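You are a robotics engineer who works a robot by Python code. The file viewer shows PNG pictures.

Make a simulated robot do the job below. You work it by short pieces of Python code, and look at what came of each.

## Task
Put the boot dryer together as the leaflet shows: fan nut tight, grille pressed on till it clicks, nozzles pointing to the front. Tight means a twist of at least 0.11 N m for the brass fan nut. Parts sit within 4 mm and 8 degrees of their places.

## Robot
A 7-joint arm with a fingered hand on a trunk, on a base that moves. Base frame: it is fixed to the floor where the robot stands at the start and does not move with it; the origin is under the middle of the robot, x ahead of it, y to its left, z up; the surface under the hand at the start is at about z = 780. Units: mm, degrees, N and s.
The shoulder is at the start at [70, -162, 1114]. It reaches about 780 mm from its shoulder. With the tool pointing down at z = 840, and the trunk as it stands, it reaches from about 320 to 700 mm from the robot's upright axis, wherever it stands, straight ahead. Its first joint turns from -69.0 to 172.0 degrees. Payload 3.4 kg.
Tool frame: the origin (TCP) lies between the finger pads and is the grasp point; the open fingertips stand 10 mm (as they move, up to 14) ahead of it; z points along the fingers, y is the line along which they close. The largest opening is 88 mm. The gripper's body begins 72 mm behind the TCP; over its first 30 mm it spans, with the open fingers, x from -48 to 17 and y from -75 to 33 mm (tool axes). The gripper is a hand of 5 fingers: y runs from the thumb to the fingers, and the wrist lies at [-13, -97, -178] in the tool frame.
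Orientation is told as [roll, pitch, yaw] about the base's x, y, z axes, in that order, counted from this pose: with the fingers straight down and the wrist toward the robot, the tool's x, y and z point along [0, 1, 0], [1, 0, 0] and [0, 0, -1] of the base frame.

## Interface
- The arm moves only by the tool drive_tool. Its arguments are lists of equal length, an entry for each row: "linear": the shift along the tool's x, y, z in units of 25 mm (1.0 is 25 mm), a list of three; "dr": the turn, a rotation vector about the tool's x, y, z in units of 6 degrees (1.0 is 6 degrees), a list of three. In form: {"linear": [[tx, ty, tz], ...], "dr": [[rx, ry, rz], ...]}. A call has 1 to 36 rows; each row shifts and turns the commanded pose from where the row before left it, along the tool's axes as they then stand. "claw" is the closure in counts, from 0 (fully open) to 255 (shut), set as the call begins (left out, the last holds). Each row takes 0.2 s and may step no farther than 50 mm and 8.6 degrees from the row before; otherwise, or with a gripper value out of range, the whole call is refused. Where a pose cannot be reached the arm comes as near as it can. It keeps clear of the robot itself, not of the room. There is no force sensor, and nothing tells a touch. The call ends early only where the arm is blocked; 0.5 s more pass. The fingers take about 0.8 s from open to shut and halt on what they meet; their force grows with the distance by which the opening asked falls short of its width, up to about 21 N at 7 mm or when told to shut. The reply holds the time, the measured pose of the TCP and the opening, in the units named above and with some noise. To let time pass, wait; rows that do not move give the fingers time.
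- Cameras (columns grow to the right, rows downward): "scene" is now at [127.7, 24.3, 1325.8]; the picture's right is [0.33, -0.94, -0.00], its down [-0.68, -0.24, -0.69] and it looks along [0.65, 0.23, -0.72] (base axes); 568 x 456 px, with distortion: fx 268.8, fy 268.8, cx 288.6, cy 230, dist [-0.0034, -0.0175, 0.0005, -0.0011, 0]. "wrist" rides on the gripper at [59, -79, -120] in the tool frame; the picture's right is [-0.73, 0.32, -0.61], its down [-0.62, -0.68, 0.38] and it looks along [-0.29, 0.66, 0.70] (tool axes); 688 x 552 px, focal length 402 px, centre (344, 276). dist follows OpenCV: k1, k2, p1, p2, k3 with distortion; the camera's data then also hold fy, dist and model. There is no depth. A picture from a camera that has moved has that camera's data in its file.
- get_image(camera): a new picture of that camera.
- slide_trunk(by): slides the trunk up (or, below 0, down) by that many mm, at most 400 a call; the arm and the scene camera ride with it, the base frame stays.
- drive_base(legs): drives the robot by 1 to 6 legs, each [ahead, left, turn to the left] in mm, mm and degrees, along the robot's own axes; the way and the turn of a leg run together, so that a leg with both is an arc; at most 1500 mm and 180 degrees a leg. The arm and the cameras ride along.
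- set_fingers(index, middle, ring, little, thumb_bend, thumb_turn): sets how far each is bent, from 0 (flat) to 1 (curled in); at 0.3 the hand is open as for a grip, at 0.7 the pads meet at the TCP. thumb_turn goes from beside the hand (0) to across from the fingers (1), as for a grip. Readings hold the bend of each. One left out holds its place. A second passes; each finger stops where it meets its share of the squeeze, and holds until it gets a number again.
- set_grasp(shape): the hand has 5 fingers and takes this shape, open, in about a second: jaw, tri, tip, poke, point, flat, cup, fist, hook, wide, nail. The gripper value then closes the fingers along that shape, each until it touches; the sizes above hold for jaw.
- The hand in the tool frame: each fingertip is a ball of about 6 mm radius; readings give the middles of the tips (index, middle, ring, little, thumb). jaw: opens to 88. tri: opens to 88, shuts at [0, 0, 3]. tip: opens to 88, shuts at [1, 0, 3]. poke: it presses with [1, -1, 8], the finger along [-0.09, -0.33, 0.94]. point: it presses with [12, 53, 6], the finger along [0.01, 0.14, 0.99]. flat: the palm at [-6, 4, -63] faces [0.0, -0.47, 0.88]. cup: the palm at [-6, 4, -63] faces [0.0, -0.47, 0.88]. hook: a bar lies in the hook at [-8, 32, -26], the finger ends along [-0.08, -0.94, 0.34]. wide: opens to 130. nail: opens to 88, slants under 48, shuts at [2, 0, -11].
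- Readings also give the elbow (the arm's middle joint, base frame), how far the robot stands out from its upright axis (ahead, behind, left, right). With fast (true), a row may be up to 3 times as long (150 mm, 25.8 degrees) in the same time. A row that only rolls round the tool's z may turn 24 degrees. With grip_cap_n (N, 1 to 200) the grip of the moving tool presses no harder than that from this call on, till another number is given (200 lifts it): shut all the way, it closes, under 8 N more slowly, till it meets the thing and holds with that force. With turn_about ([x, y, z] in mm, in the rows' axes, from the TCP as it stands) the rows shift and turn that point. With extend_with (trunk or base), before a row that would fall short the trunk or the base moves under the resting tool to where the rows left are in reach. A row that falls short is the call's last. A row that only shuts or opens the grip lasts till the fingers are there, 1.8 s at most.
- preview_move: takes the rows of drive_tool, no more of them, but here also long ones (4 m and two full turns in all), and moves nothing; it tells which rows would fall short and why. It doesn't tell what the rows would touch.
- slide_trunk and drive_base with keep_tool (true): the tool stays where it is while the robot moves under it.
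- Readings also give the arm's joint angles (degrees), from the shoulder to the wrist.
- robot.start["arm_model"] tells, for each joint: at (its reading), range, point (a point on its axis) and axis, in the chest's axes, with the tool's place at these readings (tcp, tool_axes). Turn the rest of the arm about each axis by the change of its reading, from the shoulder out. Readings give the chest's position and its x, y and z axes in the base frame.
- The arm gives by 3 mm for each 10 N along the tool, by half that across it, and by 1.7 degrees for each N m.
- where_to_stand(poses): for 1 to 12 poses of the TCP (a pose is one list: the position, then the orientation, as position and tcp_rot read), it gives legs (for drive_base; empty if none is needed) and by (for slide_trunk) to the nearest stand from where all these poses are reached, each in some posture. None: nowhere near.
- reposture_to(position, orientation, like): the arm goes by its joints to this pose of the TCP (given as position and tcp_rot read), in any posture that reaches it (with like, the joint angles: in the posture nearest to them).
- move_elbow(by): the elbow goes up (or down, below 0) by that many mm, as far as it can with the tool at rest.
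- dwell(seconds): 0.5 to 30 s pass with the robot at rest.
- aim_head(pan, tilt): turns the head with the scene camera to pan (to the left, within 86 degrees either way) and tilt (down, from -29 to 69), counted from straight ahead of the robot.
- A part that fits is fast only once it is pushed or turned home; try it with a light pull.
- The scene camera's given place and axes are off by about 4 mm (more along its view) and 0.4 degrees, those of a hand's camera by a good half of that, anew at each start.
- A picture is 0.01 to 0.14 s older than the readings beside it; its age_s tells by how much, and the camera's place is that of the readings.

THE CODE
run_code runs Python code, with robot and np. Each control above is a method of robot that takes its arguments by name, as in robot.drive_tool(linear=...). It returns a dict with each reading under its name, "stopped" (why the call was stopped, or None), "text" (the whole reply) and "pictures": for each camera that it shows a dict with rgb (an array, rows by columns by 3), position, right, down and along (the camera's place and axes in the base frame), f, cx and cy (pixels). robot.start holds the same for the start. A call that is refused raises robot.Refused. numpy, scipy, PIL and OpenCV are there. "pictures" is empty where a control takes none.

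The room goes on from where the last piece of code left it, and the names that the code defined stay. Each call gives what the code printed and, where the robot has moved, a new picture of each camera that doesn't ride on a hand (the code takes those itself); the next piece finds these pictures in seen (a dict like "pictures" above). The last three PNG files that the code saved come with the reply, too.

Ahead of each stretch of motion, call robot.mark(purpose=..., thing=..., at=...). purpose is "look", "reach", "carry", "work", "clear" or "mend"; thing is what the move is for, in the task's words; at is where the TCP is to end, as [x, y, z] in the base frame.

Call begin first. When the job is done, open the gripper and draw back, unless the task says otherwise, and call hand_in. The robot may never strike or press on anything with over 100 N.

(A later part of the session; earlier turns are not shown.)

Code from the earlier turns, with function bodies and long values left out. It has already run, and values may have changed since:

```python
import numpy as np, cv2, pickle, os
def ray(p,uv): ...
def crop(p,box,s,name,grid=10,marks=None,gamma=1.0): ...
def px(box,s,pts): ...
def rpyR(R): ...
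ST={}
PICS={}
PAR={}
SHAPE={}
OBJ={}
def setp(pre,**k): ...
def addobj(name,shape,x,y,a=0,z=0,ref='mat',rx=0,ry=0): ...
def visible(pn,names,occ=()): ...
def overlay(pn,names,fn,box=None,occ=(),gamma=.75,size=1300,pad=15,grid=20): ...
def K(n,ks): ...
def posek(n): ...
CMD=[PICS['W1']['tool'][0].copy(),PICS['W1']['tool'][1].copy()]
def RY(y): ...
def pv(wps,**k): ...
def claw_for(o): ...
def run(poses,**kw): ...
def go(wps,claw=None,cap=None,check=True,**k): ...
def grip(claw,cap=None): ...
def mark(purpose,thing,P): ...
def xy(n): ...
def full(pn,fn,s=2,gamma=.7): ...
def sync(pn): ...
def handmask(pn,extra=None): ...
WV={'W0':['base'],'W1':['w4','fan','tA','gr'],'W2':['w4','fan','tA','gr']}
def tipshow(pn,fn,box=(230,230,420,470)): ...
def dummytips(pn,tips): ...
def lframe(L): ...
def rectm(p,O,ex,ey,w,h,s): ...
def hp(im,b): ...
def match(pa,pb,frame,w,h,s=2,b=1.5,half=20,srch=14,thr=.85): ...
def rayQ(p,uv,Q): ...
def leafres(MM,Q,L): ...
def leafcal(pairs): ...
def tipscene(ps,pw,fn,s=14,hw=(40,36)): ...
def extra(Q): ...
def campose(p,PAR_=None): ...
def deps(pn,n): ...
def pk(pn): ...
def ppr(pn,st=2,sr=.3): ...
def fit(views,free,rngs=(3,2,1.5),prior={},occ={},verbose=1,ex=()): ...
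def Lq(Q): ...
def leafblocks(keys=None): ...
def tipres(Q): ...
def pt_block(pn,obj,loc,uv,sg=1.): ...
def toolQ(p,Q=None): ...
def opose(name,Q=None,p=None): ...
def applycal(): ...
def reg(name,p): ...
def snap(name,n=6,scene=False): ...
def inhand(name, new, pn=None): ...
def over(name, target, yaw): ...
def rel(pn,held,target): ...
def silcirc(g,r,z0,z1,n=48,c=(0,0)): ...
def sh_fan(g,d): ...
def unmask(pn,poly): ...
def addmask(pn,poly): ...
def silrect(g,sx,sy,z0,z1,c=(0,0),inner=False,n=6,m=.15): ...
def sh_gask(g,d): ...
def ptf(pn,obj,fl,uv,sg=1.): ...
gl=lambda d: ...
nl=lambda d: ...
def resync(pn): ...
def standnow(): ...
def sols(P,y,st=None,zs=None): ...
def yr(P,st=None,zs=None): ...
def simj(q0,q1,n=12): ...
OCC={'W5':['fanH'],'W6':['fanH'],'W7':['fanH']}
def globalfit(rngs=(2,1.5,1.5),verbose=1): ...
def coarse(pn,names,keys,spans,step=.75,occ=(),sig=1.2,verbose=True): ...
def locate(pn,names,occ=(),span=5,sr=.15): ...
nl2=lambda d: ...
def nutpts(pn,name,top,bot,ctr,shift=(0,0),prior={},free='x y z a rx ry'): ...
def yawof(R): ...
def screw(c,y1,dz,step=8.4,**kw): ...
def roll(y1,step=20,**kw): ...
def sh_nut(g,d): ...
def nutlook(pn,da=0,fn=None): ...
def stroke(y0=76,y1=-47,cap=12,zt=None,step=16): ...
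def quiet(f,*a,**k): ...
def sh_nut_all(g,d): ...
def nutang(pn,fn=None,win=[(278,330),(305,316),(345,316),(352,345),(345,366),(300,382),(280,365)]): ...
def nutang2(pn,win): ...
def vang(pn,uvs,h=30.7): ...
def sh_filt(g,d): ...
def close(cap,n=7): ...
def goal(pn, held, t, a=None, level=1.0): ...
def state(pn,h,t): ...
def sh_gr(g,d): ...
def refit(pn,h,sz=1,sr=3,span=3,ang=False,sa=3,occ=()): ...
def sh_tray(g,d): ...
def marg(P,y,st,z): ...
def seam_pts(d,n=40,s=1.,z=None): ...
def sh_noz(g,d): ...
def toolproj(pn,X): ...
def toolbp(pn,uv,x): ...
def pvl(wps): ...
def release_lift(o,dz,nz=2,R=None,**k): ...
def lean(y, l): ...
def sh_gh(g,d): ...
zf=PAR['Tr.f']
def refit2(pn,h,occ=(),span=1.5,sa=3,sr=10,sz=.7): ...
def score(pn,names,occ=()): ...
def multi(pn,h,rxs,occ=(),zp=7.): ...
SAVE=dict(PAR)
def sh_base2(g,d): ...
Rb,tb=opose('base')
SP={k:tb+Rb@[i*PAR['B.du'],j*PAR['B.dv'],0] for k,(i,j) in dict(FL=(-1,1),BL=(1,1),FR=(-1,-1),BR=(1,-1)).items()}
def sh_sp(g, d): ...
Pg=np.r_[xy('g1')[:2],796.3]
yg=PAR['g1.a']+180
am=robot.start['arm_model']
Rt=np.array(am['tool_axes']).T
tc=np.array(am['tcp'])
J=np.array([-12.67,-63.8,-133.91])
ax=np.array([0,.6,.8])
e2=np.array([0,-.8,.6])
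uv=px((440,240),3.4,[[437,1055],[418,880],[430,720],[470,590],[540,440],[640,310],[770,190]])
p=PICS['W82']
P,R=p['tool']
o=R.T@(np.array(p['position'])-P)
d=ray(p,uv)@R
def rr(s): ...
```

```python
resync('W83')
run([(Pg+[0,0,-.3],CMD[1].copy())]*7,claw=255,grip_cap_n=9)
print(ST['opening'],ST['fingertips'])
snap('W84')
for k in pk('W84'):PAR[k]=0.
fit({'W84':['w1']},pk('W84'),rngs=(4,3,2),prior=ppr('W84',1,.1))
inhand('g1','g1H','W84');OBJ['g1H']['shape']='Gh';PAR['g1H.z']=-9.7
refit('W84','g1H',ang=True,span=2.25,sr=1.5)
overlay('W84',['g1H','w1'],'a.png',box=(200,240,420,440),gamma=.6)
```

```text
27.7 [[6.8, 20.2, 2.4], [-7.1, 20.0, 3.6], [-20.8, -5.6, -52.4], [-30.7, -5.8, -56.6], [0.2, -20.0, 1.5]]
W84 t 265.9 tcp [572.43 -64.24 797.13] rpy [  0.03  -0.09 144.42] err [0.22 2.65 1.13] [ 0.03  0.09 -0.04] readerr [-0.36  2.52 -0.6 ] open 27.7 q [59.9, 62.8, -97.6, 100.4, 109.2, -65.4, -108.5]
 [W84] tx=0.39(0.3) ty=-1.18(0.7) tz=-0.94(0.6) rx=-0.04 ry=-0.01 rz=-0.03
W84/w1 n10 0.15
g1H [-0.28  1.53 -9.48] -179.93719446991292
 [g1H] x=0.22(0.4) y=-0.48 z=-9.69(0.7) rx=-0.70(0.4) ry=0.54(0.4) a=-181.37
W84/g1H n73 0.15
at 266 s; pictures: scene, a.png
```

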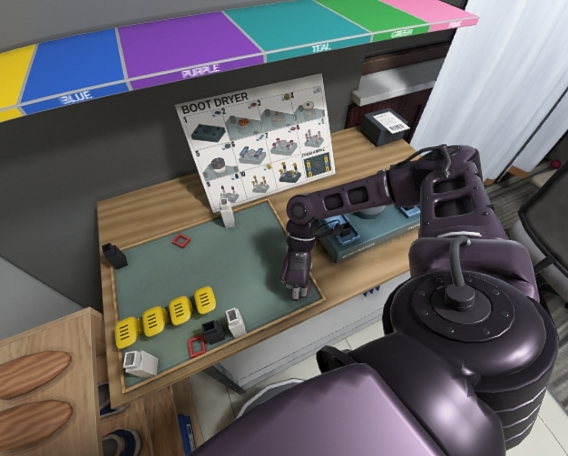

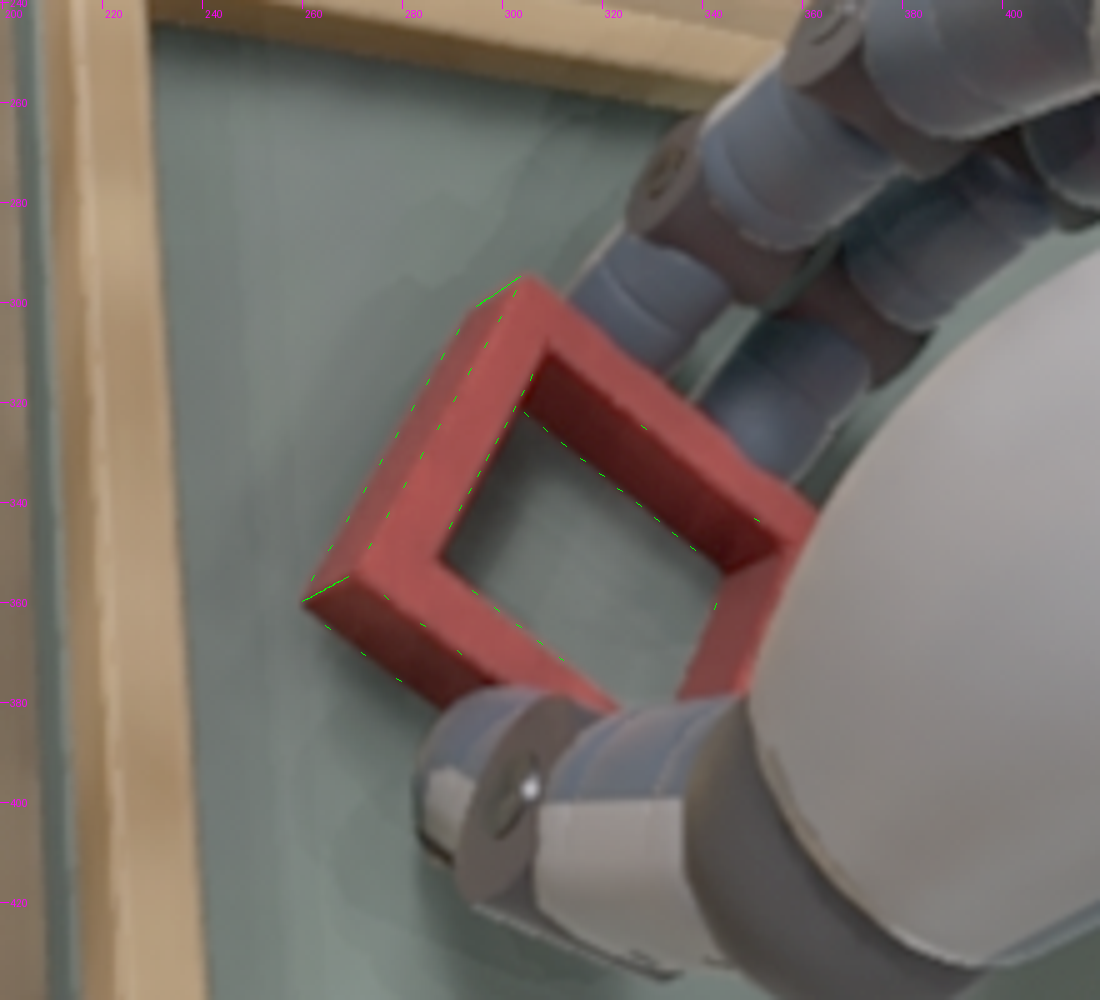

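```python
resync('W84')
IJ=dict(FL=(-1,1),BL=(1,1),FR=(-1,-1),BR=(1,-1))
for k,(i,j) in IJ.items(): addobj('s'+k,'Sp',i*PAR['B.du'],j*PAR['B.dv'],0,0,ref='base')
def aimg(pn,h,k,marks,span=5,occ=(),hs=1.5):
    locate(pn,marks,occ=['grS',h]+list(occ),span=span)
    i,j=IJ[k];s='s'+k;setp(s,x=i*PAR['B.du'],y=j*PAR['B.dv'])
    fit({pn:[s]},K(s,'x y'),rngs=(2,1.5),prior={s+'.x':(PAR[s+'.x'],.3),s+'.y':(PAR[s+'.y'],.3)},occ={pn:[h]+list(occ)})
    print('  spigot shift',round(PAR[s+'.x']-i*PAR['B.du'],2),round(PAR[s+'.y']-j*PAR['B.dv'],2))
    coarse(pn,[h],K(h,'x y rx a'),[hs,hs,3,1.5],step=[.75,.75,1.5,1.5],verbose=False,occ=[s])
    fit({pn:[h]},K(h,'x y z rx ry a'),rngs=(2.5,2,1.5),prior={h+'.z':(PAR[h+'.z'],.25),h+'.rx':(PAR[h+'.rx'],5),h+'.ry':(PAR[h+'.ry'],2)},occ={pn:[s]})
    t=xy(s)+[0,0,zf];state(pn,h,t);return t
tg=SP['FL']+[0,0,zf];y0=-(PAR['g1H.a']+180)
Pt=over('g1H',tg,y0);print(Pt,y0)
w=[(CMD[0]+[0,0,30],None),(CMD[0]+[0,-5,115],None),(np.r_[Pt[:2]+[-25,45],915],40),(Pt+[0,0,42],y0)]
r=pv(w,blend=25,acc=12)
assert 'every row' in r['text']
mark('carry','red gasket',Pt)
go(w,blend=25,acc=12)
snap('W85')
t=aimg('W85','g1H','FL',['base','grS','tAS'],occ=['gBL'],span=6)
overlay('W85',['g1H','sFL','grS','tAS'],'a.png',box=(200,250,400,440),gamma=.5)
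overlay('W85',['g1H','base','grS','tAS','gBL'],'b.png',box=(0,100,688,552),gamma=.6)
```

```text
[ 642.33 -221.31  846.75] 1.3680136273235917
24 rows: every row is in reach
fingertips at the last pose, as now bent (base frame): [[693.0, -54.0, 883.0], [696.0, -67.0, 883.0], [675.0, -87.0, 938.0], [677.0, -97.0, 944.0], [656.0, -71.0, 884.0]]
W85 t 271.2 tcp [ 641.42 -220.22  886.67] rpy [-0.05  0.02  1.36] err [-0.91  1.09 -2.08] [-0.05  0.01 -0.01] readerr [-0.6   1.92 -1.35] open 27.1 q [69.5, 99.8, -104.0, 124.4, 32.6, -36.6, 65.9]
coarse W85 [-0.75  0.    1.5 ] 4.64
 [W85] tx=0.25 ty=-1.44(0.3) tz=0.16(0.4) rx=0.14 ry=-0.24 rz=-0.03
W85/base n62 0.45 | W85/grS n11 0.21 | W85/tAS n21 0.14
  tool-cmd [-0.21 -0.1  -1.73] rpy [ 0.08 -0.22  1.32]
 [sFL] x=-51.70 y=104.23
W85/sFL n15 0.17
  spigot shift 0.01 -0.33
 [g1H] x=0.05 y=-0.45 z=-9.65 rx=-0.58(0.5) ry=0.69(0.4) a=-180.69(0.4)
W85/g1H n61 0.18
  to target [  0.35  -0.27 -40.31] tilt/yaw [   0.5    -0.46 -179.37] tips
at 271 s; pictures: scene, a.png, b.png
```

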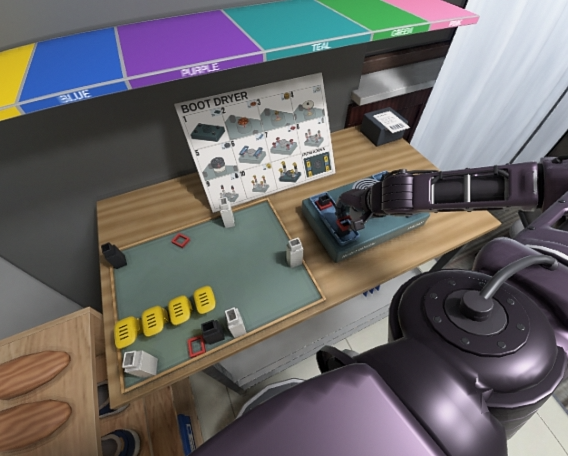

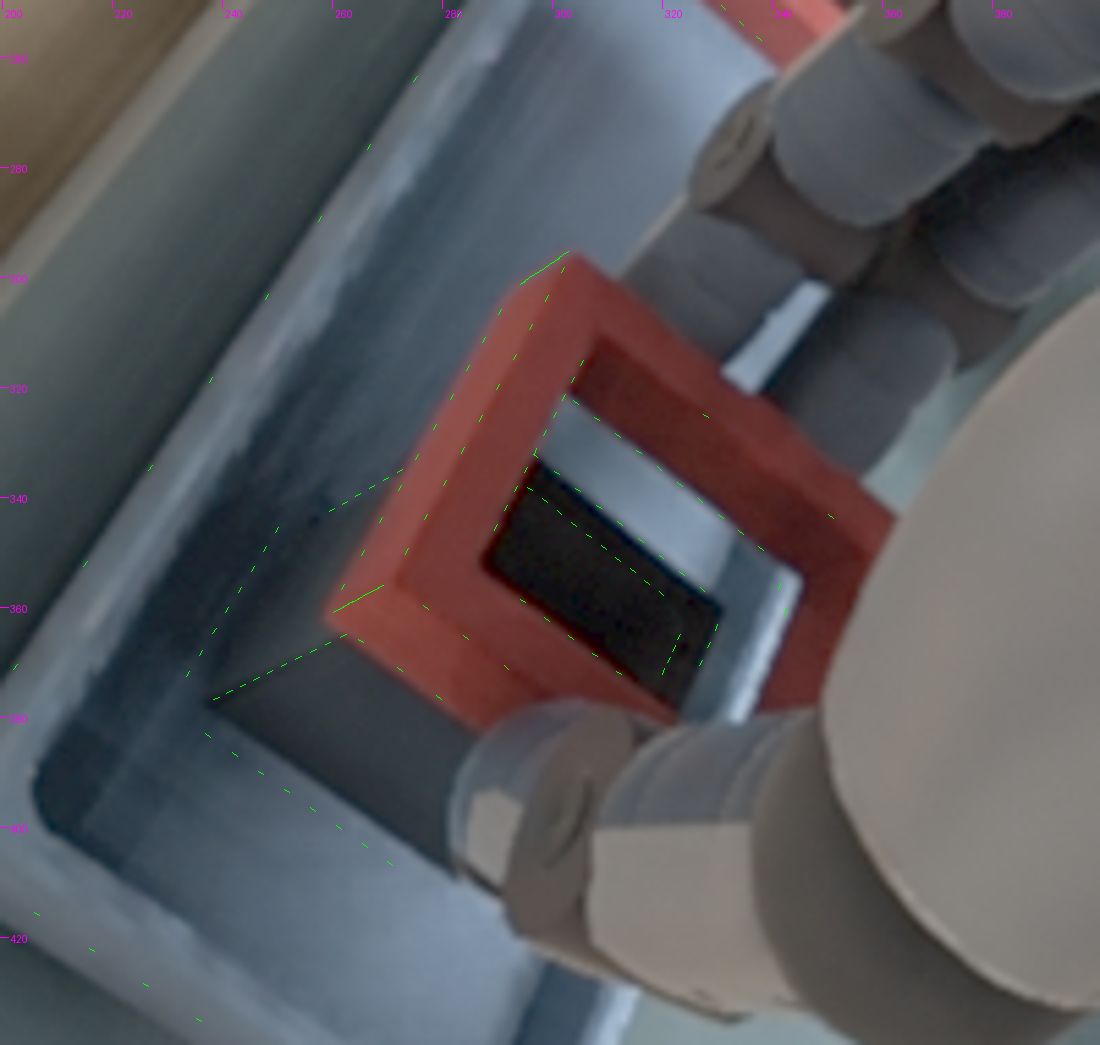

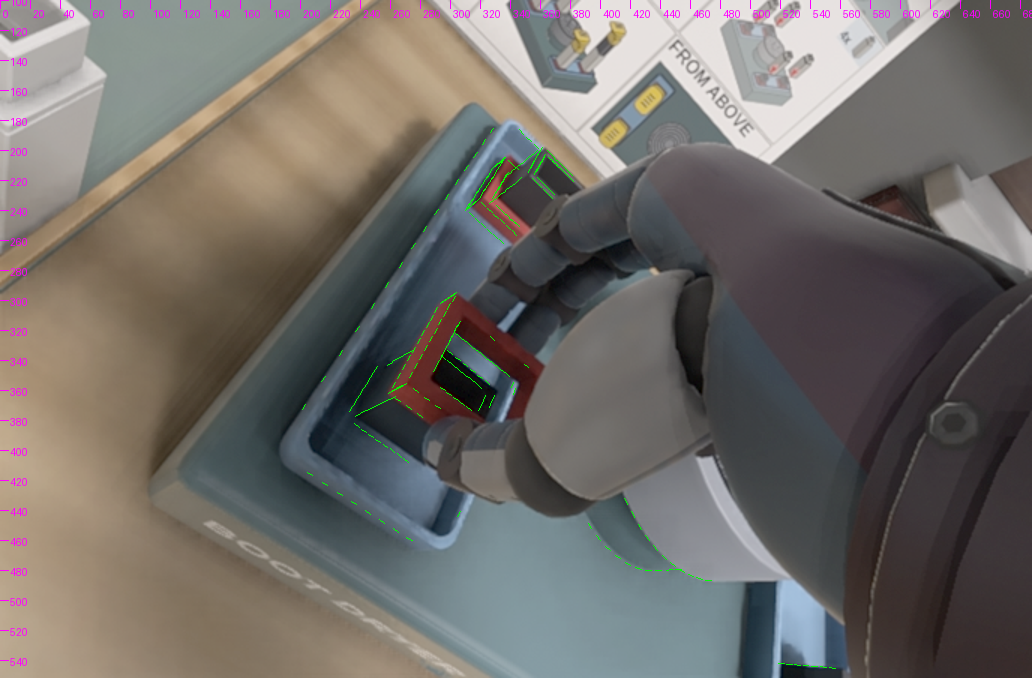

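```python
def chamtop(g,su,sv,h,c,cc=(0,0),n=8,m=.12):
    C=g.rc(su,sv,h,cc)
    for i in range(4):
        a,b=C[i],C[(i+1)%4];mid=(a+b)/2;nn=np.array([(b-a)[1],-(b-a)[0]]);nn/=np.linalg.norm(nn)
        f=nn@(g.cam[:2]-mid[:2]);s=1/(1+np.exp(-np.clip(f/2,-30,30)));o=np.r_[-nn*c*s,0]
        g.line(a+o,b+o,n,m)
def sh_base3(g,d):
    for i in(1,-1):
        for j in(1,-1):
            c=(i*d.du,j*d.dv);g.box(d.su,d.sv,0,d.h,c=c,hole=(d.su-2*d.t,d.sv-2*d.t),n=7,inner=True,top=False);chamtop(g,d.su,d.sv,d.h,d.c,c,7)
    g.cyl(d.ro,0,27,n=48,top=False,sil=4)
    g.quad(*g.rc(190,300,-.01,(0,0)))
SHAPE['B']=sh_base3;PAR['B.c']=.5
def sh_tray(g,d):
    g.box(d.su-.5,d.sv-.5,0.2,d.h-.2,hole=(d.su-2*d.t+.6,d.sv-2*d.t+.6),bot=False,top=False,vert=False,inner=False)
    C=g.rc(d.su,d.sv,0,(0,0));I=g.rc(d.su-2*d.t,d.sv-2*d.t,d.h,(0,0));Bt=g.rc(d.bu,d.bv,0,(0,0))
    for i in range(4):
        j=(i+1)%4;n,m=(16,.08) if i%2==0 else (8,.2);a,b=C[i],C[j];mid=(a+b)/2;nn=np.array([(b-a)[1],-(b-a)[0]]);nn/=np.linalg.norm(nn)
        f=nn@(g.cam[:2]-mid[:2]);s=1/(1+np.exp(-np.clip(f/2,-30,30)))
        g.line((a+[0,0,d.h])*(1-s)+Bt[i]*s,(b+[0,0,d.h])*(1-s)+Bt[j]*s,n,m);g.line(I[i],I[j],n,m)
    for i in(1,-1): g.rect(d.iu,d.iv,d.f,c=(i*d.du+d.off,0),n=8)
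    if g.tris:
        z=d.f-.3;a=d.iu/2+.1;b=d.iv/2+.1;U=d.su/2-2;W=d.sv/2-2
        for (x0,x1,y0,y1) in[(-U,U,b,W),(-U,U,-W,-b),(-U,-d.du-a,-b,b),(-d.du+a,d.du-a,-b,b),(d.du+a,U,-b,b)]:
            g.quad(np.array([x0,y0,z]),np.array([x1,y0,z]),np.array([x1,y1,z]),np.array([x0,y1,z]))
SHAPE['Tr']=sh_tray;setp('Tr',bu=170.5,bv=56.2)
vw={'W61':['tA','tB','n1','n2','k2'],'W62':['tA','tB','n1','n2','k2'],'W68':['tB','g4','k2'],'W67':['tB','g1','n1','n2','w1']}
pr={};fr=[]
for pn in vw: pr.update(ppr(pn,1.3,.12));fr+=pk(pn)
fit(vw,fr+K('Tr','su sv bu bv h t iu iv du f')+posek('tA')+posek('tB'),rngs=(4,3,2,1.5),prior=pr)
overlay('W62',['tA'],'a.png',gamma=.6);overlay('W68',['tB'],'b.png',gamma=.6)
```

```text
[W61] tx=0.37 ty=-0.26 tz=0.04 rx=0.04 ry=-0.06 rz=-0.04 [W62] tx=0.28 ty=-0.85 tz=-0.11 rx=0.02 ry=0.05 rz=-0.06 [W68] tx=-1.03 ty=0.18(0.3) tz=-0.48 rx=0.01 ry=-0.13 rz=-0.03 [W67] tx=-0.56 ty=-0.22 tz=0.67(0.3) rx=0.01 ry=-0.05 rz=-0.11 [Tr] su=170.02 sv=56.39 bu=167.87(0.3) bv=58.43(0.5) h=14.03 t=3.01 iu=21.65 iv=27.63 du=52.00 f=3.24 [tA] x=755.57 y=89.46 a=3.15 [tB] x=730.91 y=250.84 a=81.92
W61/tA n94 0.13 | W61/tB n158 0.14 | W61/n1 n60 0.29 | W61/n2 n33 0.12 | W61/k2 n37 0.23 | W62/tA n94 0.17 | W62/tB n159 0.16 | W62/n1 n30 0.19 | W62/n2 n18 0.10 | W62/k2 n55 0.34 | W68/tB n94 0.14 | W68/g4 n63 0.21 | W68/k2 n66 0.33 | W67/tB n150 0.13 | W67/g1 n71 0.07 | W67/n1 n58 0.15 | W67/n2 n44 0.05 | W67/w1 n67 0.44
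at 271 s; pictures: a.png, b.png
```

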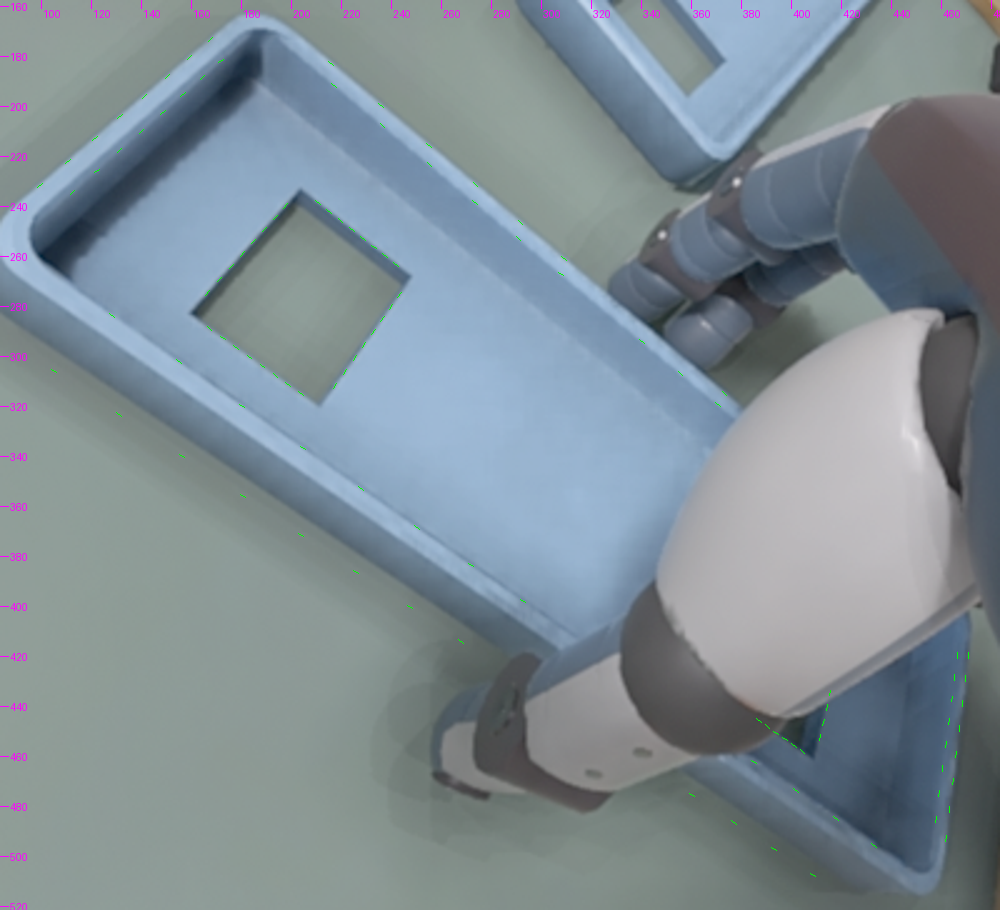

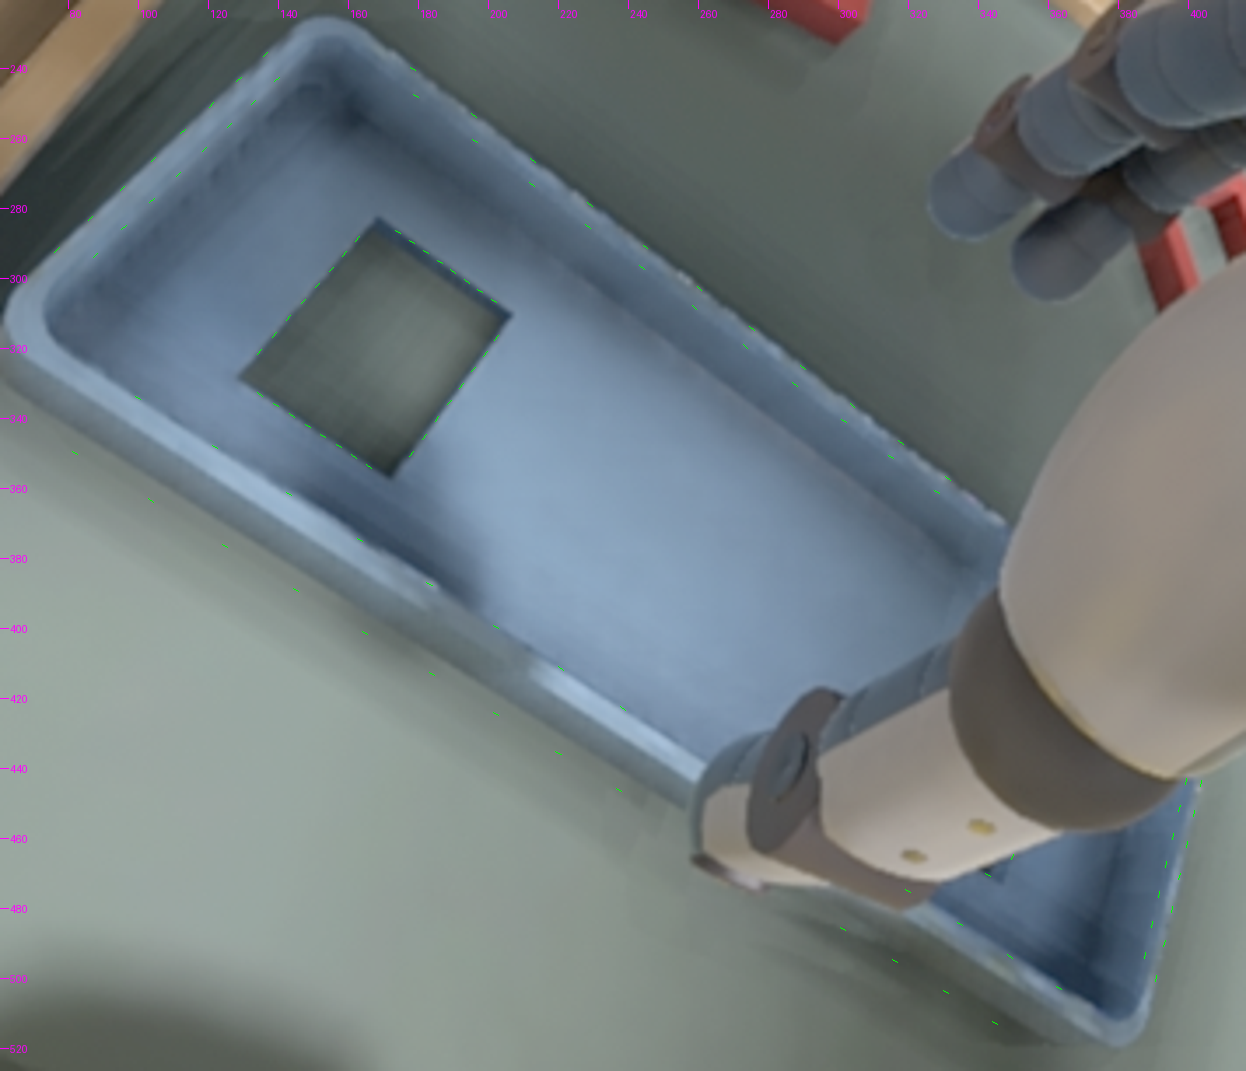

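```python
def sh_tray(g,d):
    g.box(d.su-3,d.sv-3,0.2,d.h-.2,hole=(d.su-2*d.t+.6,d.sv-2*d.t+.6),bot=False,top=False,vert=False,inner=False)
    C=g.rc(d.su,d.sv,d.h,(0,0));I=g.rc(d.su-2*d.t,d.sv-2*d.t,d.h,(0,0));Bt=g.rc(d.su-2*d.tp,d.sv-2*d.tp,0,(0,0))
    for i in range(4):
        j=(i+1)%4;n,m=(16,.08) if i%2==0 else (8,.2);a,b=C[i],C[j];mid=(a+b)/2;nn=np.array([(b-a)[1],-(b-a)[0],0]);nn/=np.linalg.norm(nn);nn[2]=-d.tp/d.h
        f=nn@(g.cam-mid);s=1/(1+np.exp(-np.clip(f/2,-30,30)))
        g.line(a*(1-s)+Bt[i]*s,b*(1-s)+Bt[j]*s,n,m);g.line(I[i],I[j],n,m)
    for i in(1,-1): g.rect(d.iu,d.iv,d.f,c=(i*d.du+d.off,0),n=8)
    if g.tris:
        z=d.f-.3;a=d.iu/2+.1;b=d.iv/2+.1;U=d.su/2-3;W=d.sv/2-3
        for (x0,x1,y0,y1) in[(-U,U,b,W),(-U,U,-W,-b),(-U,-d.du-a,-b,b),(-d.du+a,d.du-a,-b,b),(d.du+a,U,-b,b)]:
            g.quad(np.array([x0,y0,z]),np.array([x1,y0,z]),np.array([x1,y1,z]),np.array([x0,y1,z]))
SHAPE['Tr']=sh_tray;setp('Tr',tp=2.1)
fit(vw,fr+K('Tr','su sv tp h t iu iv du f')+posek('tA')+posek('tB'),rngs=(3,2,1.5),prior=pr)
for pn,h in(('W64','tAH'),('W65','tAH'),('W66','tAH'),('W70','tBH'),('W71','tBH'),('W72','tBH')):
    OBJ[h+pn]=dict(OBJ[h]);src=h
    for k in'x y z a rx ry'.split():PAR[h+pn+'.'+k]=PAR[src+'.'+k]
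setp('tAHW64',x=.35,y=-.05,z=-12.9,rx=-.26,ry=-.86,a=-90.98);setp('tAHW65',x=.41,y=-.33,z=-13.05,rx=.91,ry=-.98,a=-90.14);setp('tAHW66',x=.41,y=-.33,z=-13.05,rx=.2,ry=-.9,a=-90.14)
print(WV.keys(),[ (k,v) for k,v in WV.items() if 'base' in v]);print({k:v for k,v in OCC.items()})
for pn in PICS:
    if PICS[pn]['cam']=='wrist' and np.linalg.norm(PICS[pn]['tool'][0][:2]-tb[:2])<150:
        print(pn,len(visible(pn,['base'],['grS'])['base'][0]),round(yawof(PICS[pn]['tool'][1])),PICS[pn]['tool'][0].round(),pn+'.tx' in PAR,end=' | ')
```

```text
[W61] tx=0.36 ty=-0.25 tz=0.03 rx=0.04 ry=-0.06 rz=-0.04 [W62] tx=0.30 ty=-0.87 tz=-0.09 rx=0.02 ry=0.06 rz=-0.06 [W68] tx=-1.00 ty=0.18(0.3) tz=-0.53 rx=0.00 ry=-0.14 rz=-0.02 [W67] tx=-0.56 ty=-0.21 tz=0.68(0.3) rx=0.01 ry=-0.05 rz=-0.11 [Tr] su=170.02 sv=56.40 tp=1.06 h=14.02 t=3.01 iu=21.65 iv=27.63 du=52.00 f=3.23 [tA] x=755.57 y=89.46 a=3.15 [tB] x=730.92 y=250.85 a=81.91
W61/tA n104 0.14 | W61/tB n158 0.14 | W61/n1 n60 0.29 | W61/n2 n33 0.13 | W61/k2 n37 0.23 | W62/tA n104 0.17 | W62/tB n159 0.17 | W62/n1 n30 0.19 | W62/n2 n18 0.10 | W62/k2 n55 0.36 | W68/tB n101 0.17 | W68/g4 n63 0.20 | W68/k2 n66 0.32 | W67/tB n150 0.13 | W67/g1 n71 0.07 | W67/n1 n58 0.15 | W67/n2 n44 0.05 | W67/w1 n67 0.44
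dict_keys(['W0', 'W1', 'W2', 'W3b', 'W4', 'W5', 'W6', 'W7', 'W10', 'W11', 'W45', 'W14']) [('W0', ['base']), ('W5', ['base']), ('W6', ['base']), ('W7', ['base']), ('W14', ['base', 'gr', 'w4', 'w1', 'g1', 'tA', 'filt', 'g3'])]
{'W5': ['fanH'], 'W6': ['fanH'], 'W7': ['fanH'], 'W14': ['nutH']}
W5 174 -20 [ 692. -318.  900.] True | W6 184 -20 [ 693. -322.  884.] True | W7 185 -20 [ 691. -321.  871.] True | W8 176 -20 [ 692. -321.  855.] True | W9 177 -20 [ 692. -321.  856.] True | W14 136 70 [ 695. -325.  881.] True | W15 125 70 [ 691. -325.  868.] True | W16 45 -45 [ 697. -324.  868.] True | W17 46 -45 [ 697. -324.  869.] True | W17b 46 -45 [ 697. -324.  869.] True | W18 29 -47 [ 694. -327.  867.] True | W19 28 -47 [ 694. -327.  866.] True | W20 31 -47 [ 694. -326.  867.] True | W21 26 -47 [ 694. -327.  865.] True | W22 32 -47 [ 694. -326.  865.] True | W23 28 -47 [ 694. -327.  865.] True | W24 19 -47 [ 693. -328.  865.] True | W25 28 -47 [ 694. -327.  865.] True | W26 28 -47 [ 694. -327.  866.] True | W27 30 -47 [ 695. -326.  865.] True | W28 20 -47 [ 694. -328.  865.] True | W29 21 -47 [ 693. -330.  864.] True | W30 181 20 [ 693. -328.  867.] True | W31 178 20 [ 696. -327.  863.] True | W32 107 -2 [ 695. -327.  863.] True | W33 171 -22 [ 694. -331.  863.] True | W34 47 -39 [ 691. -334.  862.] True | W35 61 -38 [ 696. -324.  864.] True | W36 124 0 [ 693. -319.  864.] True | W37 126 0 [ 696. -315.  863.] True | W38 135 -30 [ 708. -313.  863.] True | W39 125 -30 [ 699. -317.  864.] True | W40 67 -37 [ 698. -322.  863.] True | W41 62 -37 [ 696. -325.  864.] True | W42 120 0 [ 691. -323.  864.] True | W43 84 -34 [ 693. -322.  864.] True | W44 83 -34 [ 697. -321.  864.] True | W48 196 55 [ 696. -324.  905.] True | W49 198 55 [ 694. -324.  891.] True | W50 198 55 [ 695. -324.  892.]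 True | W51 198 55 [ 694. -325.  892.] True | W54 267 35 [ 696. -324.  930.] True | W55 277 35 [ 695. -328.  928.] True | W56 268 35 [ 694. -326.  927.] True | W57 268 35 [ 696. -326.  910.] True | W58 271 35 [ 694. -326.  907.] True | W59 272 35 [ 694. -326.  907.] True | W60 271 35 [ 694. -327.  908.] True | W64 98 90 [ 693. -221.  895.] True | W65 102 91 [ 695. -222.  873.] True | W66 120 91 [ 695. -221.  848.] True | W67 77 90 [ 695. -221.  931.] True | W70 94 -89 [ 694. -432.  897.] True | W71 100 -90 [ 692. -431.  874.] True | W72 114 -91 [ 693. -431.  848.] True | W73 86 -91 [ 693. -432.  898.] True | W77 95 0 [ 745. -224.  889.] True | W78 70 0 [ 747. -220.  873.] True | W79 75 0 [ 747. -223.  873.] True | W80 43 0 [ 746. -223.  853.] True | W81 79 0 [ 745. -222.  894.] True | W85 145 1 [ 642. -221.  887.] True |
at 271 s; pictures: none, as the robot has not moved
```

```python
setp('base',x=SAVE['base.x'],y=SAVE['base.y'],z=SAVE['base.z']);setp('B',du=52,dv=105,h=32.9,su=19.6,sv=25.6,t=2.8)
setp('tAS',x=.5,y=104.5,a=.2,z=0);setp('tBS',x=0,y=-104.6,a=0,z=0);setp('grS',x=0,y=0,z=27.05);setp('Gr',h=33.3,r=48.28,k=1)
vw={};oc={}
for pn in['W5','W6']: vw[pn]=['base'];oc[pn]=['fanH']
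for pn in['W48','W49']: vw[pn]=['base'];oc[pn]=['filtH']
for pn in['W54']: vw[pn]=['base'];oc[pn]=['grH']
for pn in['W58','W60']: vw[pn]=['base','grS']
for pn in['W64','W65','W66']: vw[pn]=['base','grS','w1','g1','tB'];oc[pn]=['tAH'+pn]
vw['W67']=['base','grS','w1','g1','tB','tAS','n1','n2'];oc['W67']=[]
for pn in['W71','W72']: vw[pn]=['base','grS'];oc[pn]=['tBH'+pn]
vw['W73']=['base','grS','tBS']
for pn in['W77']: vw[pn]=['base','grS','tAS'];oc[pn]=['g4H']
vw['W81']=['base','grS','tAS'];oc['W81']=['gBL']
vw['W85']=['base','grS','tAS2'];oc['W85']=['gBL','g1H','tBS']
addobj('tAS2','Tr',.5,104.3,.2,0,ref='base');vw['W81'][2]='tAS2'
pr={};fr=[]
for pn in vw: pr.update(ppr(pn,1.3,.12));fr+=pk(pn)
fit(vw,fr+K('tAS','x y a')+K('tAS2','x y a')+K('tBS','x y a'),rngs=(4,3),prior=pr,occ=oc,verbose=0)
fr+=K('base','x y z a')+K('B','su sv h du dv t ro c')+K('grS','x y z')+K('Gr','r h k')+K('tAS','x y a')+K('tAS2','x y a')+K('tBS','x y a')
for k in K('base','x y z a')+K('B','su sv h du dv t ro c')+K('Gr','r h'):pr[k]=(PAR[k],.7)
pr['Gr.k']=(1,.02)
fit(vw,fr,rngs=(3,2,1.5),prior=pr,occ=oc)
overlay('W85',['g1H','base','grS','tAS2','gBL'],'a.png',box=(170,160,420,480),gamma=.5)
overlay('W81',['gBL','base','grS','tAS2'],'b.png',box=(150,240,420,500),gamma=.5)
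overlay('W67',['base','grS','tAS'],'c.png',box=(30,230,260,420),gamma=.6)
```

```text
[W5] tx=1.24(0.3) ty=-1.06 tz=-0.34 rx=-0.02 ry=-0.00 rz=0.05 [W6] tx=0.37(0.3) ty=0.24 tz=0.17 rx=-0.02 ry=-0.03 rz=0.01 [W48] tx=0.26(0.3) ty=-1.05(0.3) tz=0.83(0.3) rx=-0.02 ry=-0.07 rz=-0.02 [W49] tx=0.12 ty=-0.71(0.3) tz=0.90(0.3) rx=0.02 ry=-0.03 rz=-0.12 [W54] tx=0.04(0.3) ty=0.55(0.3) tz=1.21 rx=0.01 ry=-0.03 rz=-0.06 [W58] tx=0.31 ty=0.56 tz=-1.18 rx=0.01 ry=0.08 rz=0.04 [W60] tx=-0.74 ty=0.63 tz=0.41 rx=-0.01 ry=-0.01 rz=-0.03 [W64] tx=-0.94 ty=-0.28 tz=1.02 rx=-0.00 ry=0.06 rz=-0.04 [W65] tx=0.16 ty=-1.13 tz=0.23 rx=0.08 ry=-0.05 rz=-0.11 [W66] tx=0.21 ty=-0.94 tz=0.89 rx=0.12 ry=-0.03 rz=-0.09 [W67] tx=-0.67 ty=-0.16 tz=0.60 rx=0.01 ry=-0.06 rz=-0.11 [W71] tx=-0.18 ty=-0.85 tz=-0.76 rx=0.05 ry=-0.02 rz=-0.11 [W72] tx=0.43 ty=-0.43 tz=-0.17 rx=0.08 ry=-0.14 rz=0.15 [W73] tx=-0.22 ty=0.12 tz=-0.92 rx=0.03 ry=0.09 rz=-0.00 [W77] tx=-0.10(0.3) ty=-0.12 tz=-1.99 rx=-0.06 ry=-0.11 rz=-0.13 [W81] tx=-1.09(0.3) ty=0.13(0.3) tz=-0.67(0.3) rx=-0.15 ry=0.06 rz=0.05 [W85] tx=0.35 ty=-0.28(0.3) tz=0.53(0.3) rx=0.07 ry=-0.09 rz=-0.09 [base] x=694.24 y=-326.58 z=835.66 a=-0.06 [B] su=19.46 sv=25.32 h=32.97 du=51.80 dv=104.75 t=2.68 ro=43.89 c=-0.21 [grS] x=0.17 y=0.06 z=25.85 [Gr] r=48.25 h=34.35 k=1.00 [tAS] x=0.52 y=104.74 a=0.43 [tAS2] x=1.46 y=105.13 a=0.45 [tBS] x=0.01 y=-103.54 a=0.02
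W5/base n175 0.16 | W6/base n186 0.20 | W48/base n191 0.15 | W49/base n188 0.14 | W54/base n255 0.19 | W58/base n251 0.20 | W58/grS n117 0.19 | W60/base n255 0.19 | W60/grS n119 0.20 | W64/base n48 0.25 | W64/grS n23 0.33 | W64/w1 n59 0.37 | W64/g1 n69 0.08 | W64/tB n146 0.12 | W65/base n68 0.25 | W65/grS n22 0.38 | W65/w1 n67 0.49 | W65/g1 n69 0.13 | W65/tB n147 0.13 | W66/base n104 0.35 | W66/grS n17 0.50 | W66/w1 n63 0.44 | W66/g1 n68 0.13 | W66/tB n140 0.17 | W67/base n74 0.41 | W67/grS n31 0.26 | W67/w1 n67 0.40 | W67/g1 n71 0.07 | W67/tB n150 0.13 | W67/tAS n85 0.13 | W67/n1 n58 0.15 | W67/n2 n44 0.05 | W71/base n59 0.33 | W71/grS n20 0.37 | W72/base n98 0.35 | W72/grS n18 0.66 | W73/base n62 0.35 | W73/grS n18 0.17 | W73/tBS n74 0.21 | W77/base n30 0.21 | W77/grS n58 0.35 | W77/tAS n39 0.21 | W81/base n47 0.26 | W81/grS n52 0.22 | W81/tAS2 n41 0.40 | W85/base n64 0.28 | W85/grS n11 0.28 | W85/tAS2 n58 0.32
at 271 s; pictures: a.png, b.png, c.png
```

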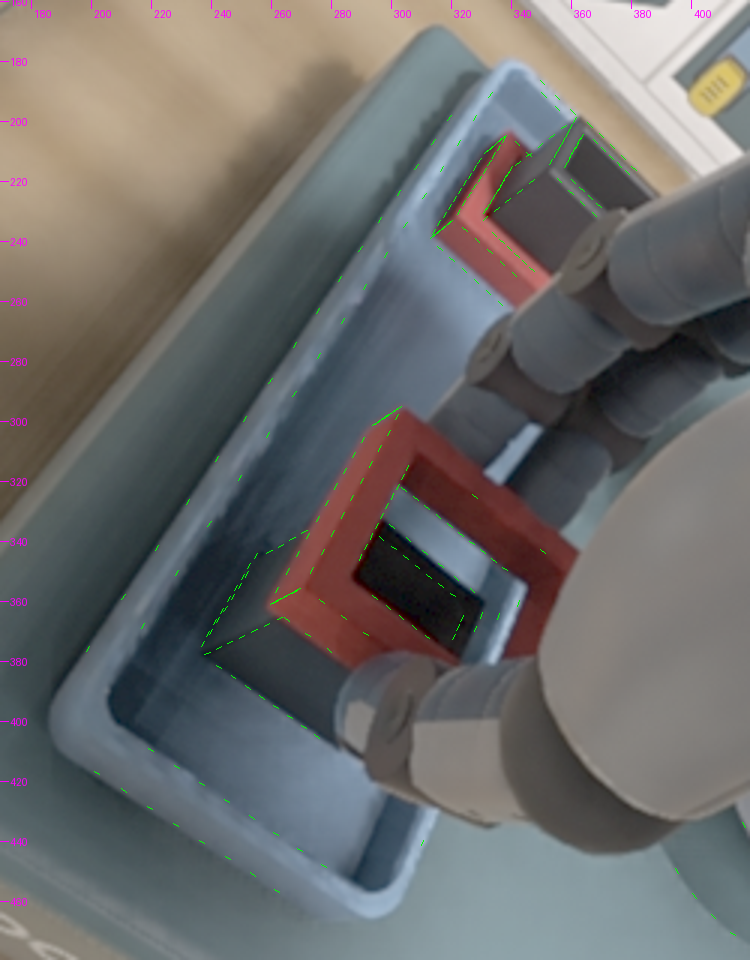

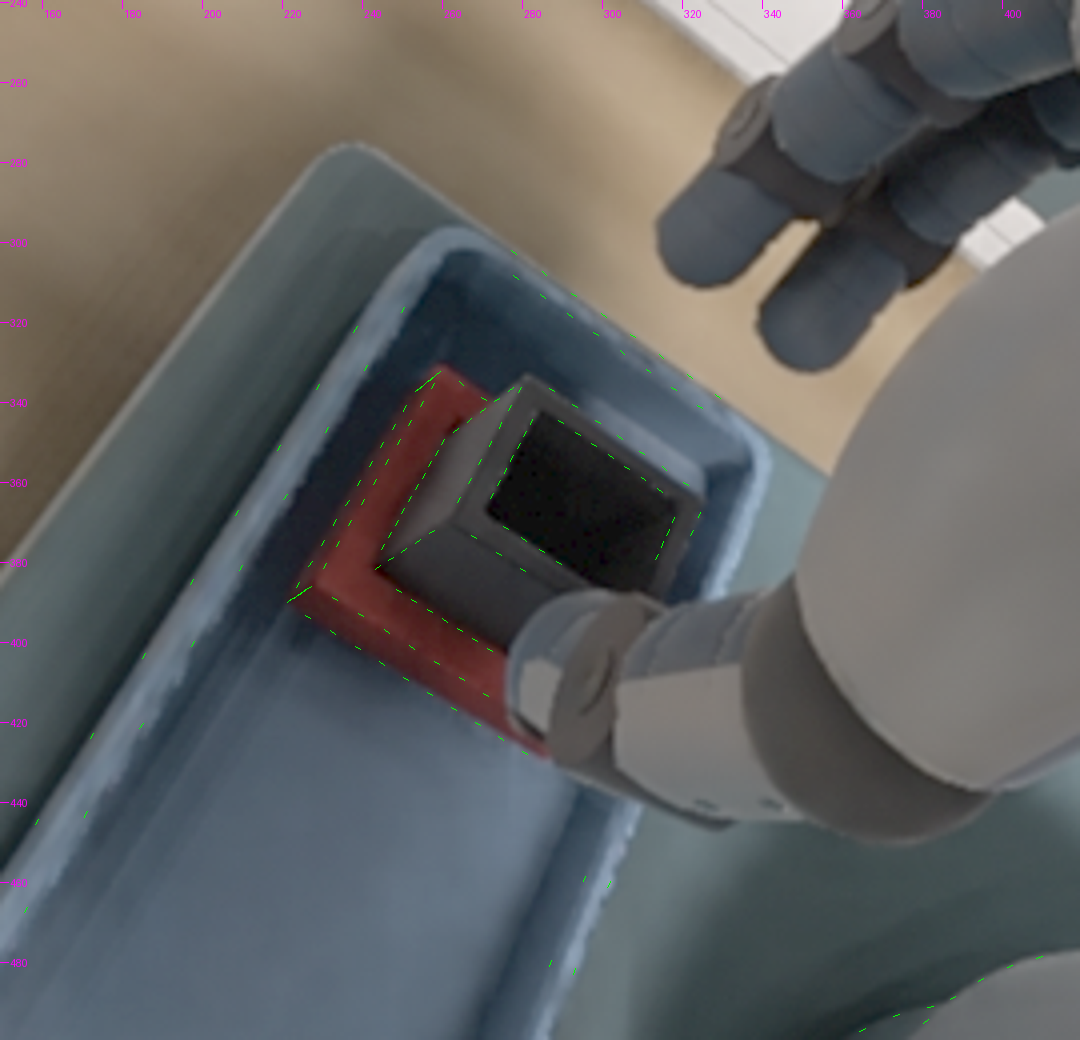

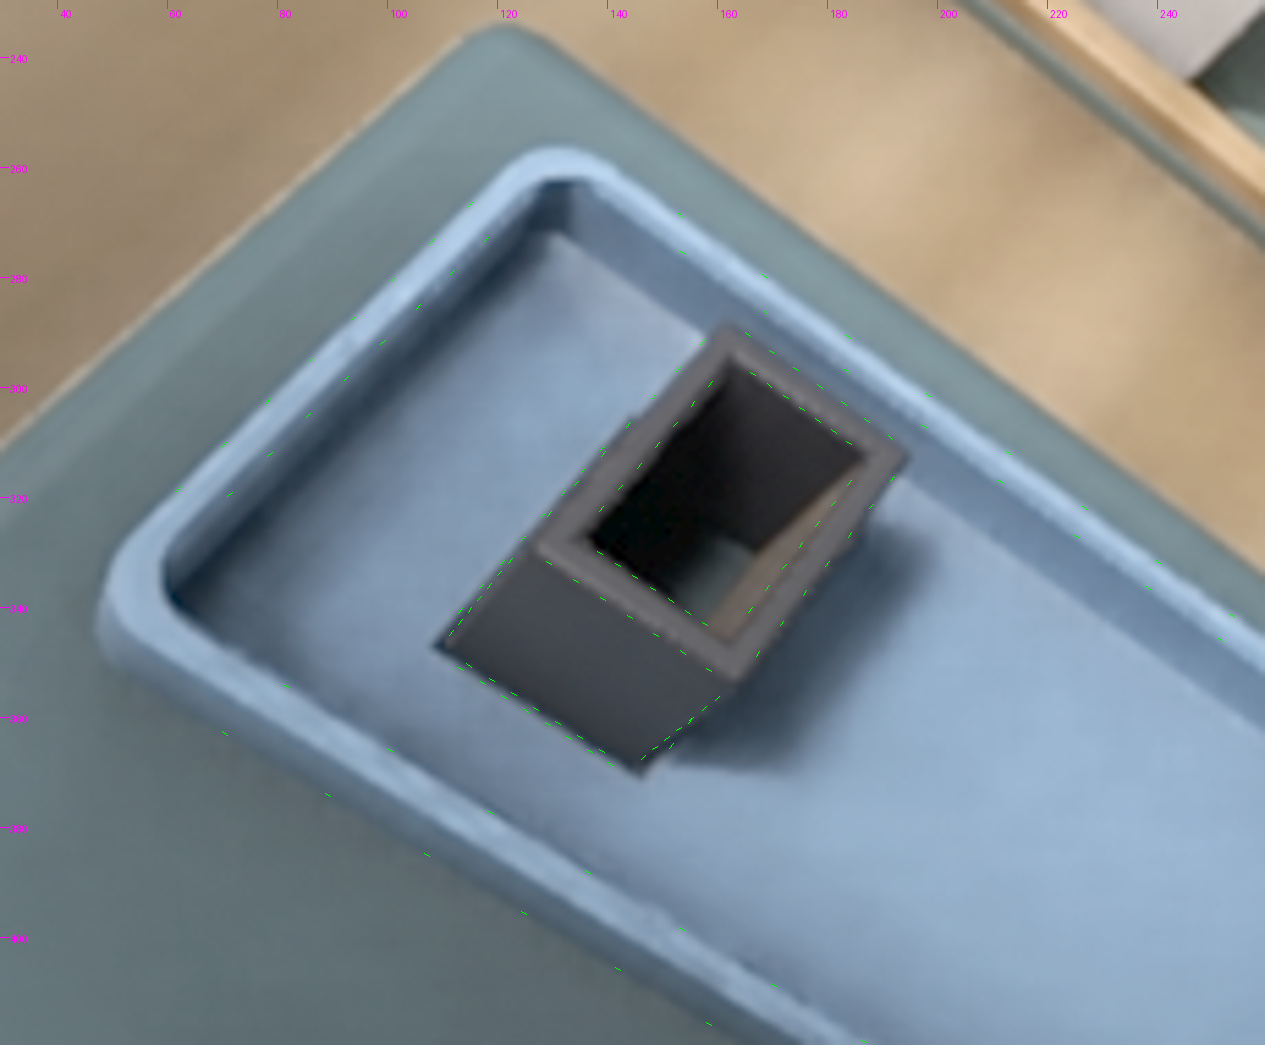

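```python
def sh_tray(g,d):
    g.box(d.su-3,d.sv-3,0.2,d.h-.2,hole=(d.su-2*d.t+.6,d.sv-2*d.t+.6),bot=False,top=False,vert=False,inner=False)
    C=g.rc(d.su,d.sv,d.h,(0,0));I=g.rc(d.su-2*d.t,d.sv-2*d.t,d.h,(0,0));Bt=g.rc(d.su-2*d.tp,d.sv-2*d.tp,0,(0,0))
    for i in range(4):
        j=(i+1)%4;n,m=(16,.08) if i%2==0 else (8,.2);a,b=C[i],C[j];mid=(a+b)/2;nn=np.array([(b-a)[1],-(b-a)[0],0]);nn/=np.linalg.norm(nn);nn[2]=-.05
        f=nn@(g.cam-mid);s=np.array([0,0,-3000.])*(f>0)
        g.line(a+s,b+s,n,m);g.line(I[i],I[j],n,m)
    for i in(1,-1): g.rect(d.iu,d.iv,d.f,c=(i*d.du+d.off,0),n=8)
    if g.tris:
        z=d.f-.3;a=d.iu/2+.1;b=d.iv/2+.1;U=d.su/2-3;W=d.sv/2-3
        for (x0,x1,y0,y1) in[(-U,U,b,W),(-U,U,-W,-b),(-U,-d.du-a,-b,b),(-d.du+a,d.du-a,-b,b),(d.du+a,U,-b,b)]:
            g.quad(np.array([x0,y0,z]),np.array([x1,y0,z]),np.array([x1,y1,z]),np.array([x0,y1,z]))
        g.quad(*g.rc(4000,4000,-1500,(0,0)))
SHAPE['Tr']=sh_tray
for k in'x y a'.split():PAR['tAS.'+k]=PAR['tAS2.'+k]
PAR['tAS.x']=1.2
PAR['B.c']=0;setp('Sp',su=19.5,sv=25.4,h=PAR['B.h'],c=0,t=2.7);zf=3.1
Rb,tb=opose('base');SP={k:tb+Rb@[i*PAR['B.du'],j*PAR['B.dv'],0] for k,(i,j) in IJ.items()}
setp('gBL',z=zf)
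t=aimg('W85','g1H','FL',['base','grS','tAS'],occ=['gBL','tBS'],span=2.25)
P,R=goal('W85','g1H',t,a=PAR['base.a'],level=.5);print(P,rpyR(R))
H0=PAR['B.h']-zf
go([(P+[0,0,H0+2.8],R)],v=6,acc=6,vend=4)
snap('W86')
t=aimg('W86','g1H','FL',['base','grS','tAS'],occ=['gBL','tBS'],span=2.25)
overlay('W86',['g1H','sFL','grS','tAS'],'a.png',box=(200,250,400,440),gamma=.5)
```

```text
coarse W85 [0.   0.   0.75] 4.62
 [W85] tx=0.05 ty=-0.28(0.3) tz=1.10(0.4) rx=0.13 ry=-0.04 rz=-0.03
W85/base n66 0.36 | W85/grS n11 0.13 | W85/tAS n37 0.33
  tool-cmd [-0.81  1.05 -1.06] rpy [ 0.08 -0.02  1.33]
 [sFL] x=-51.89 y=104.93
W85/sFL n18 0.12
  spigot shift -0.09 0.18
 [g1H] x=-0.00 y=-0.44 z=-9.61 rx=-0.63(0.5) ry=0.72(0.4) a=-180.69(0.4)
W85/g1H n61 0.17
  to target [  0.93  -0.9  -39.32] tilt/yaw [   0.56   -0.69 -179.36] tips 
[ 643.21 -222.26  849.43] [ 0.27 -0.35  0.67]
W86 t 272.5 tcp [ 642.98 -221.61  879.88] rpy [ 0.25 -0.73  0.74] err [-0.23  0.65 -2.21] [-0.02 -0.38  0.07] readerr [-1.19  0.64 -1.89] open 28.2 q [69.4, 99.2, -105.7, 123.2, 29.2, -35.2, 69.3]
coarse W86 [0. 0. 0.] 4.61
 [W86] tx=-0.08 ty=-0.55(0.3) tz=0.13(0.4) rx=0.09 ry=0.00 rz=-0.01
W86/base n62 0.36 | W86/grS n11 0.11 | W86/tAS n32 0.37
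  tool-cmd [-0.32  0.28 -2.18] rpy [ 0.35 -0.72  0.72]
 [sFL] x=-51.90 y=104.93
W86/sFL n14 0.18
  spigot shift -0.1 0.17
 [g1H] x=0.09 y=-0.53 z=-9.57 rx=1.82(0.5) ry=0.09(0.4) a=-180.01(0.4)
W86/g1H n55 0.13
  to target [ -0.65   0.85 -31.58] tilt/yaw [  -2.17    0.63 -179.28] tips
at 273 s; pictures: scene, a.png
```

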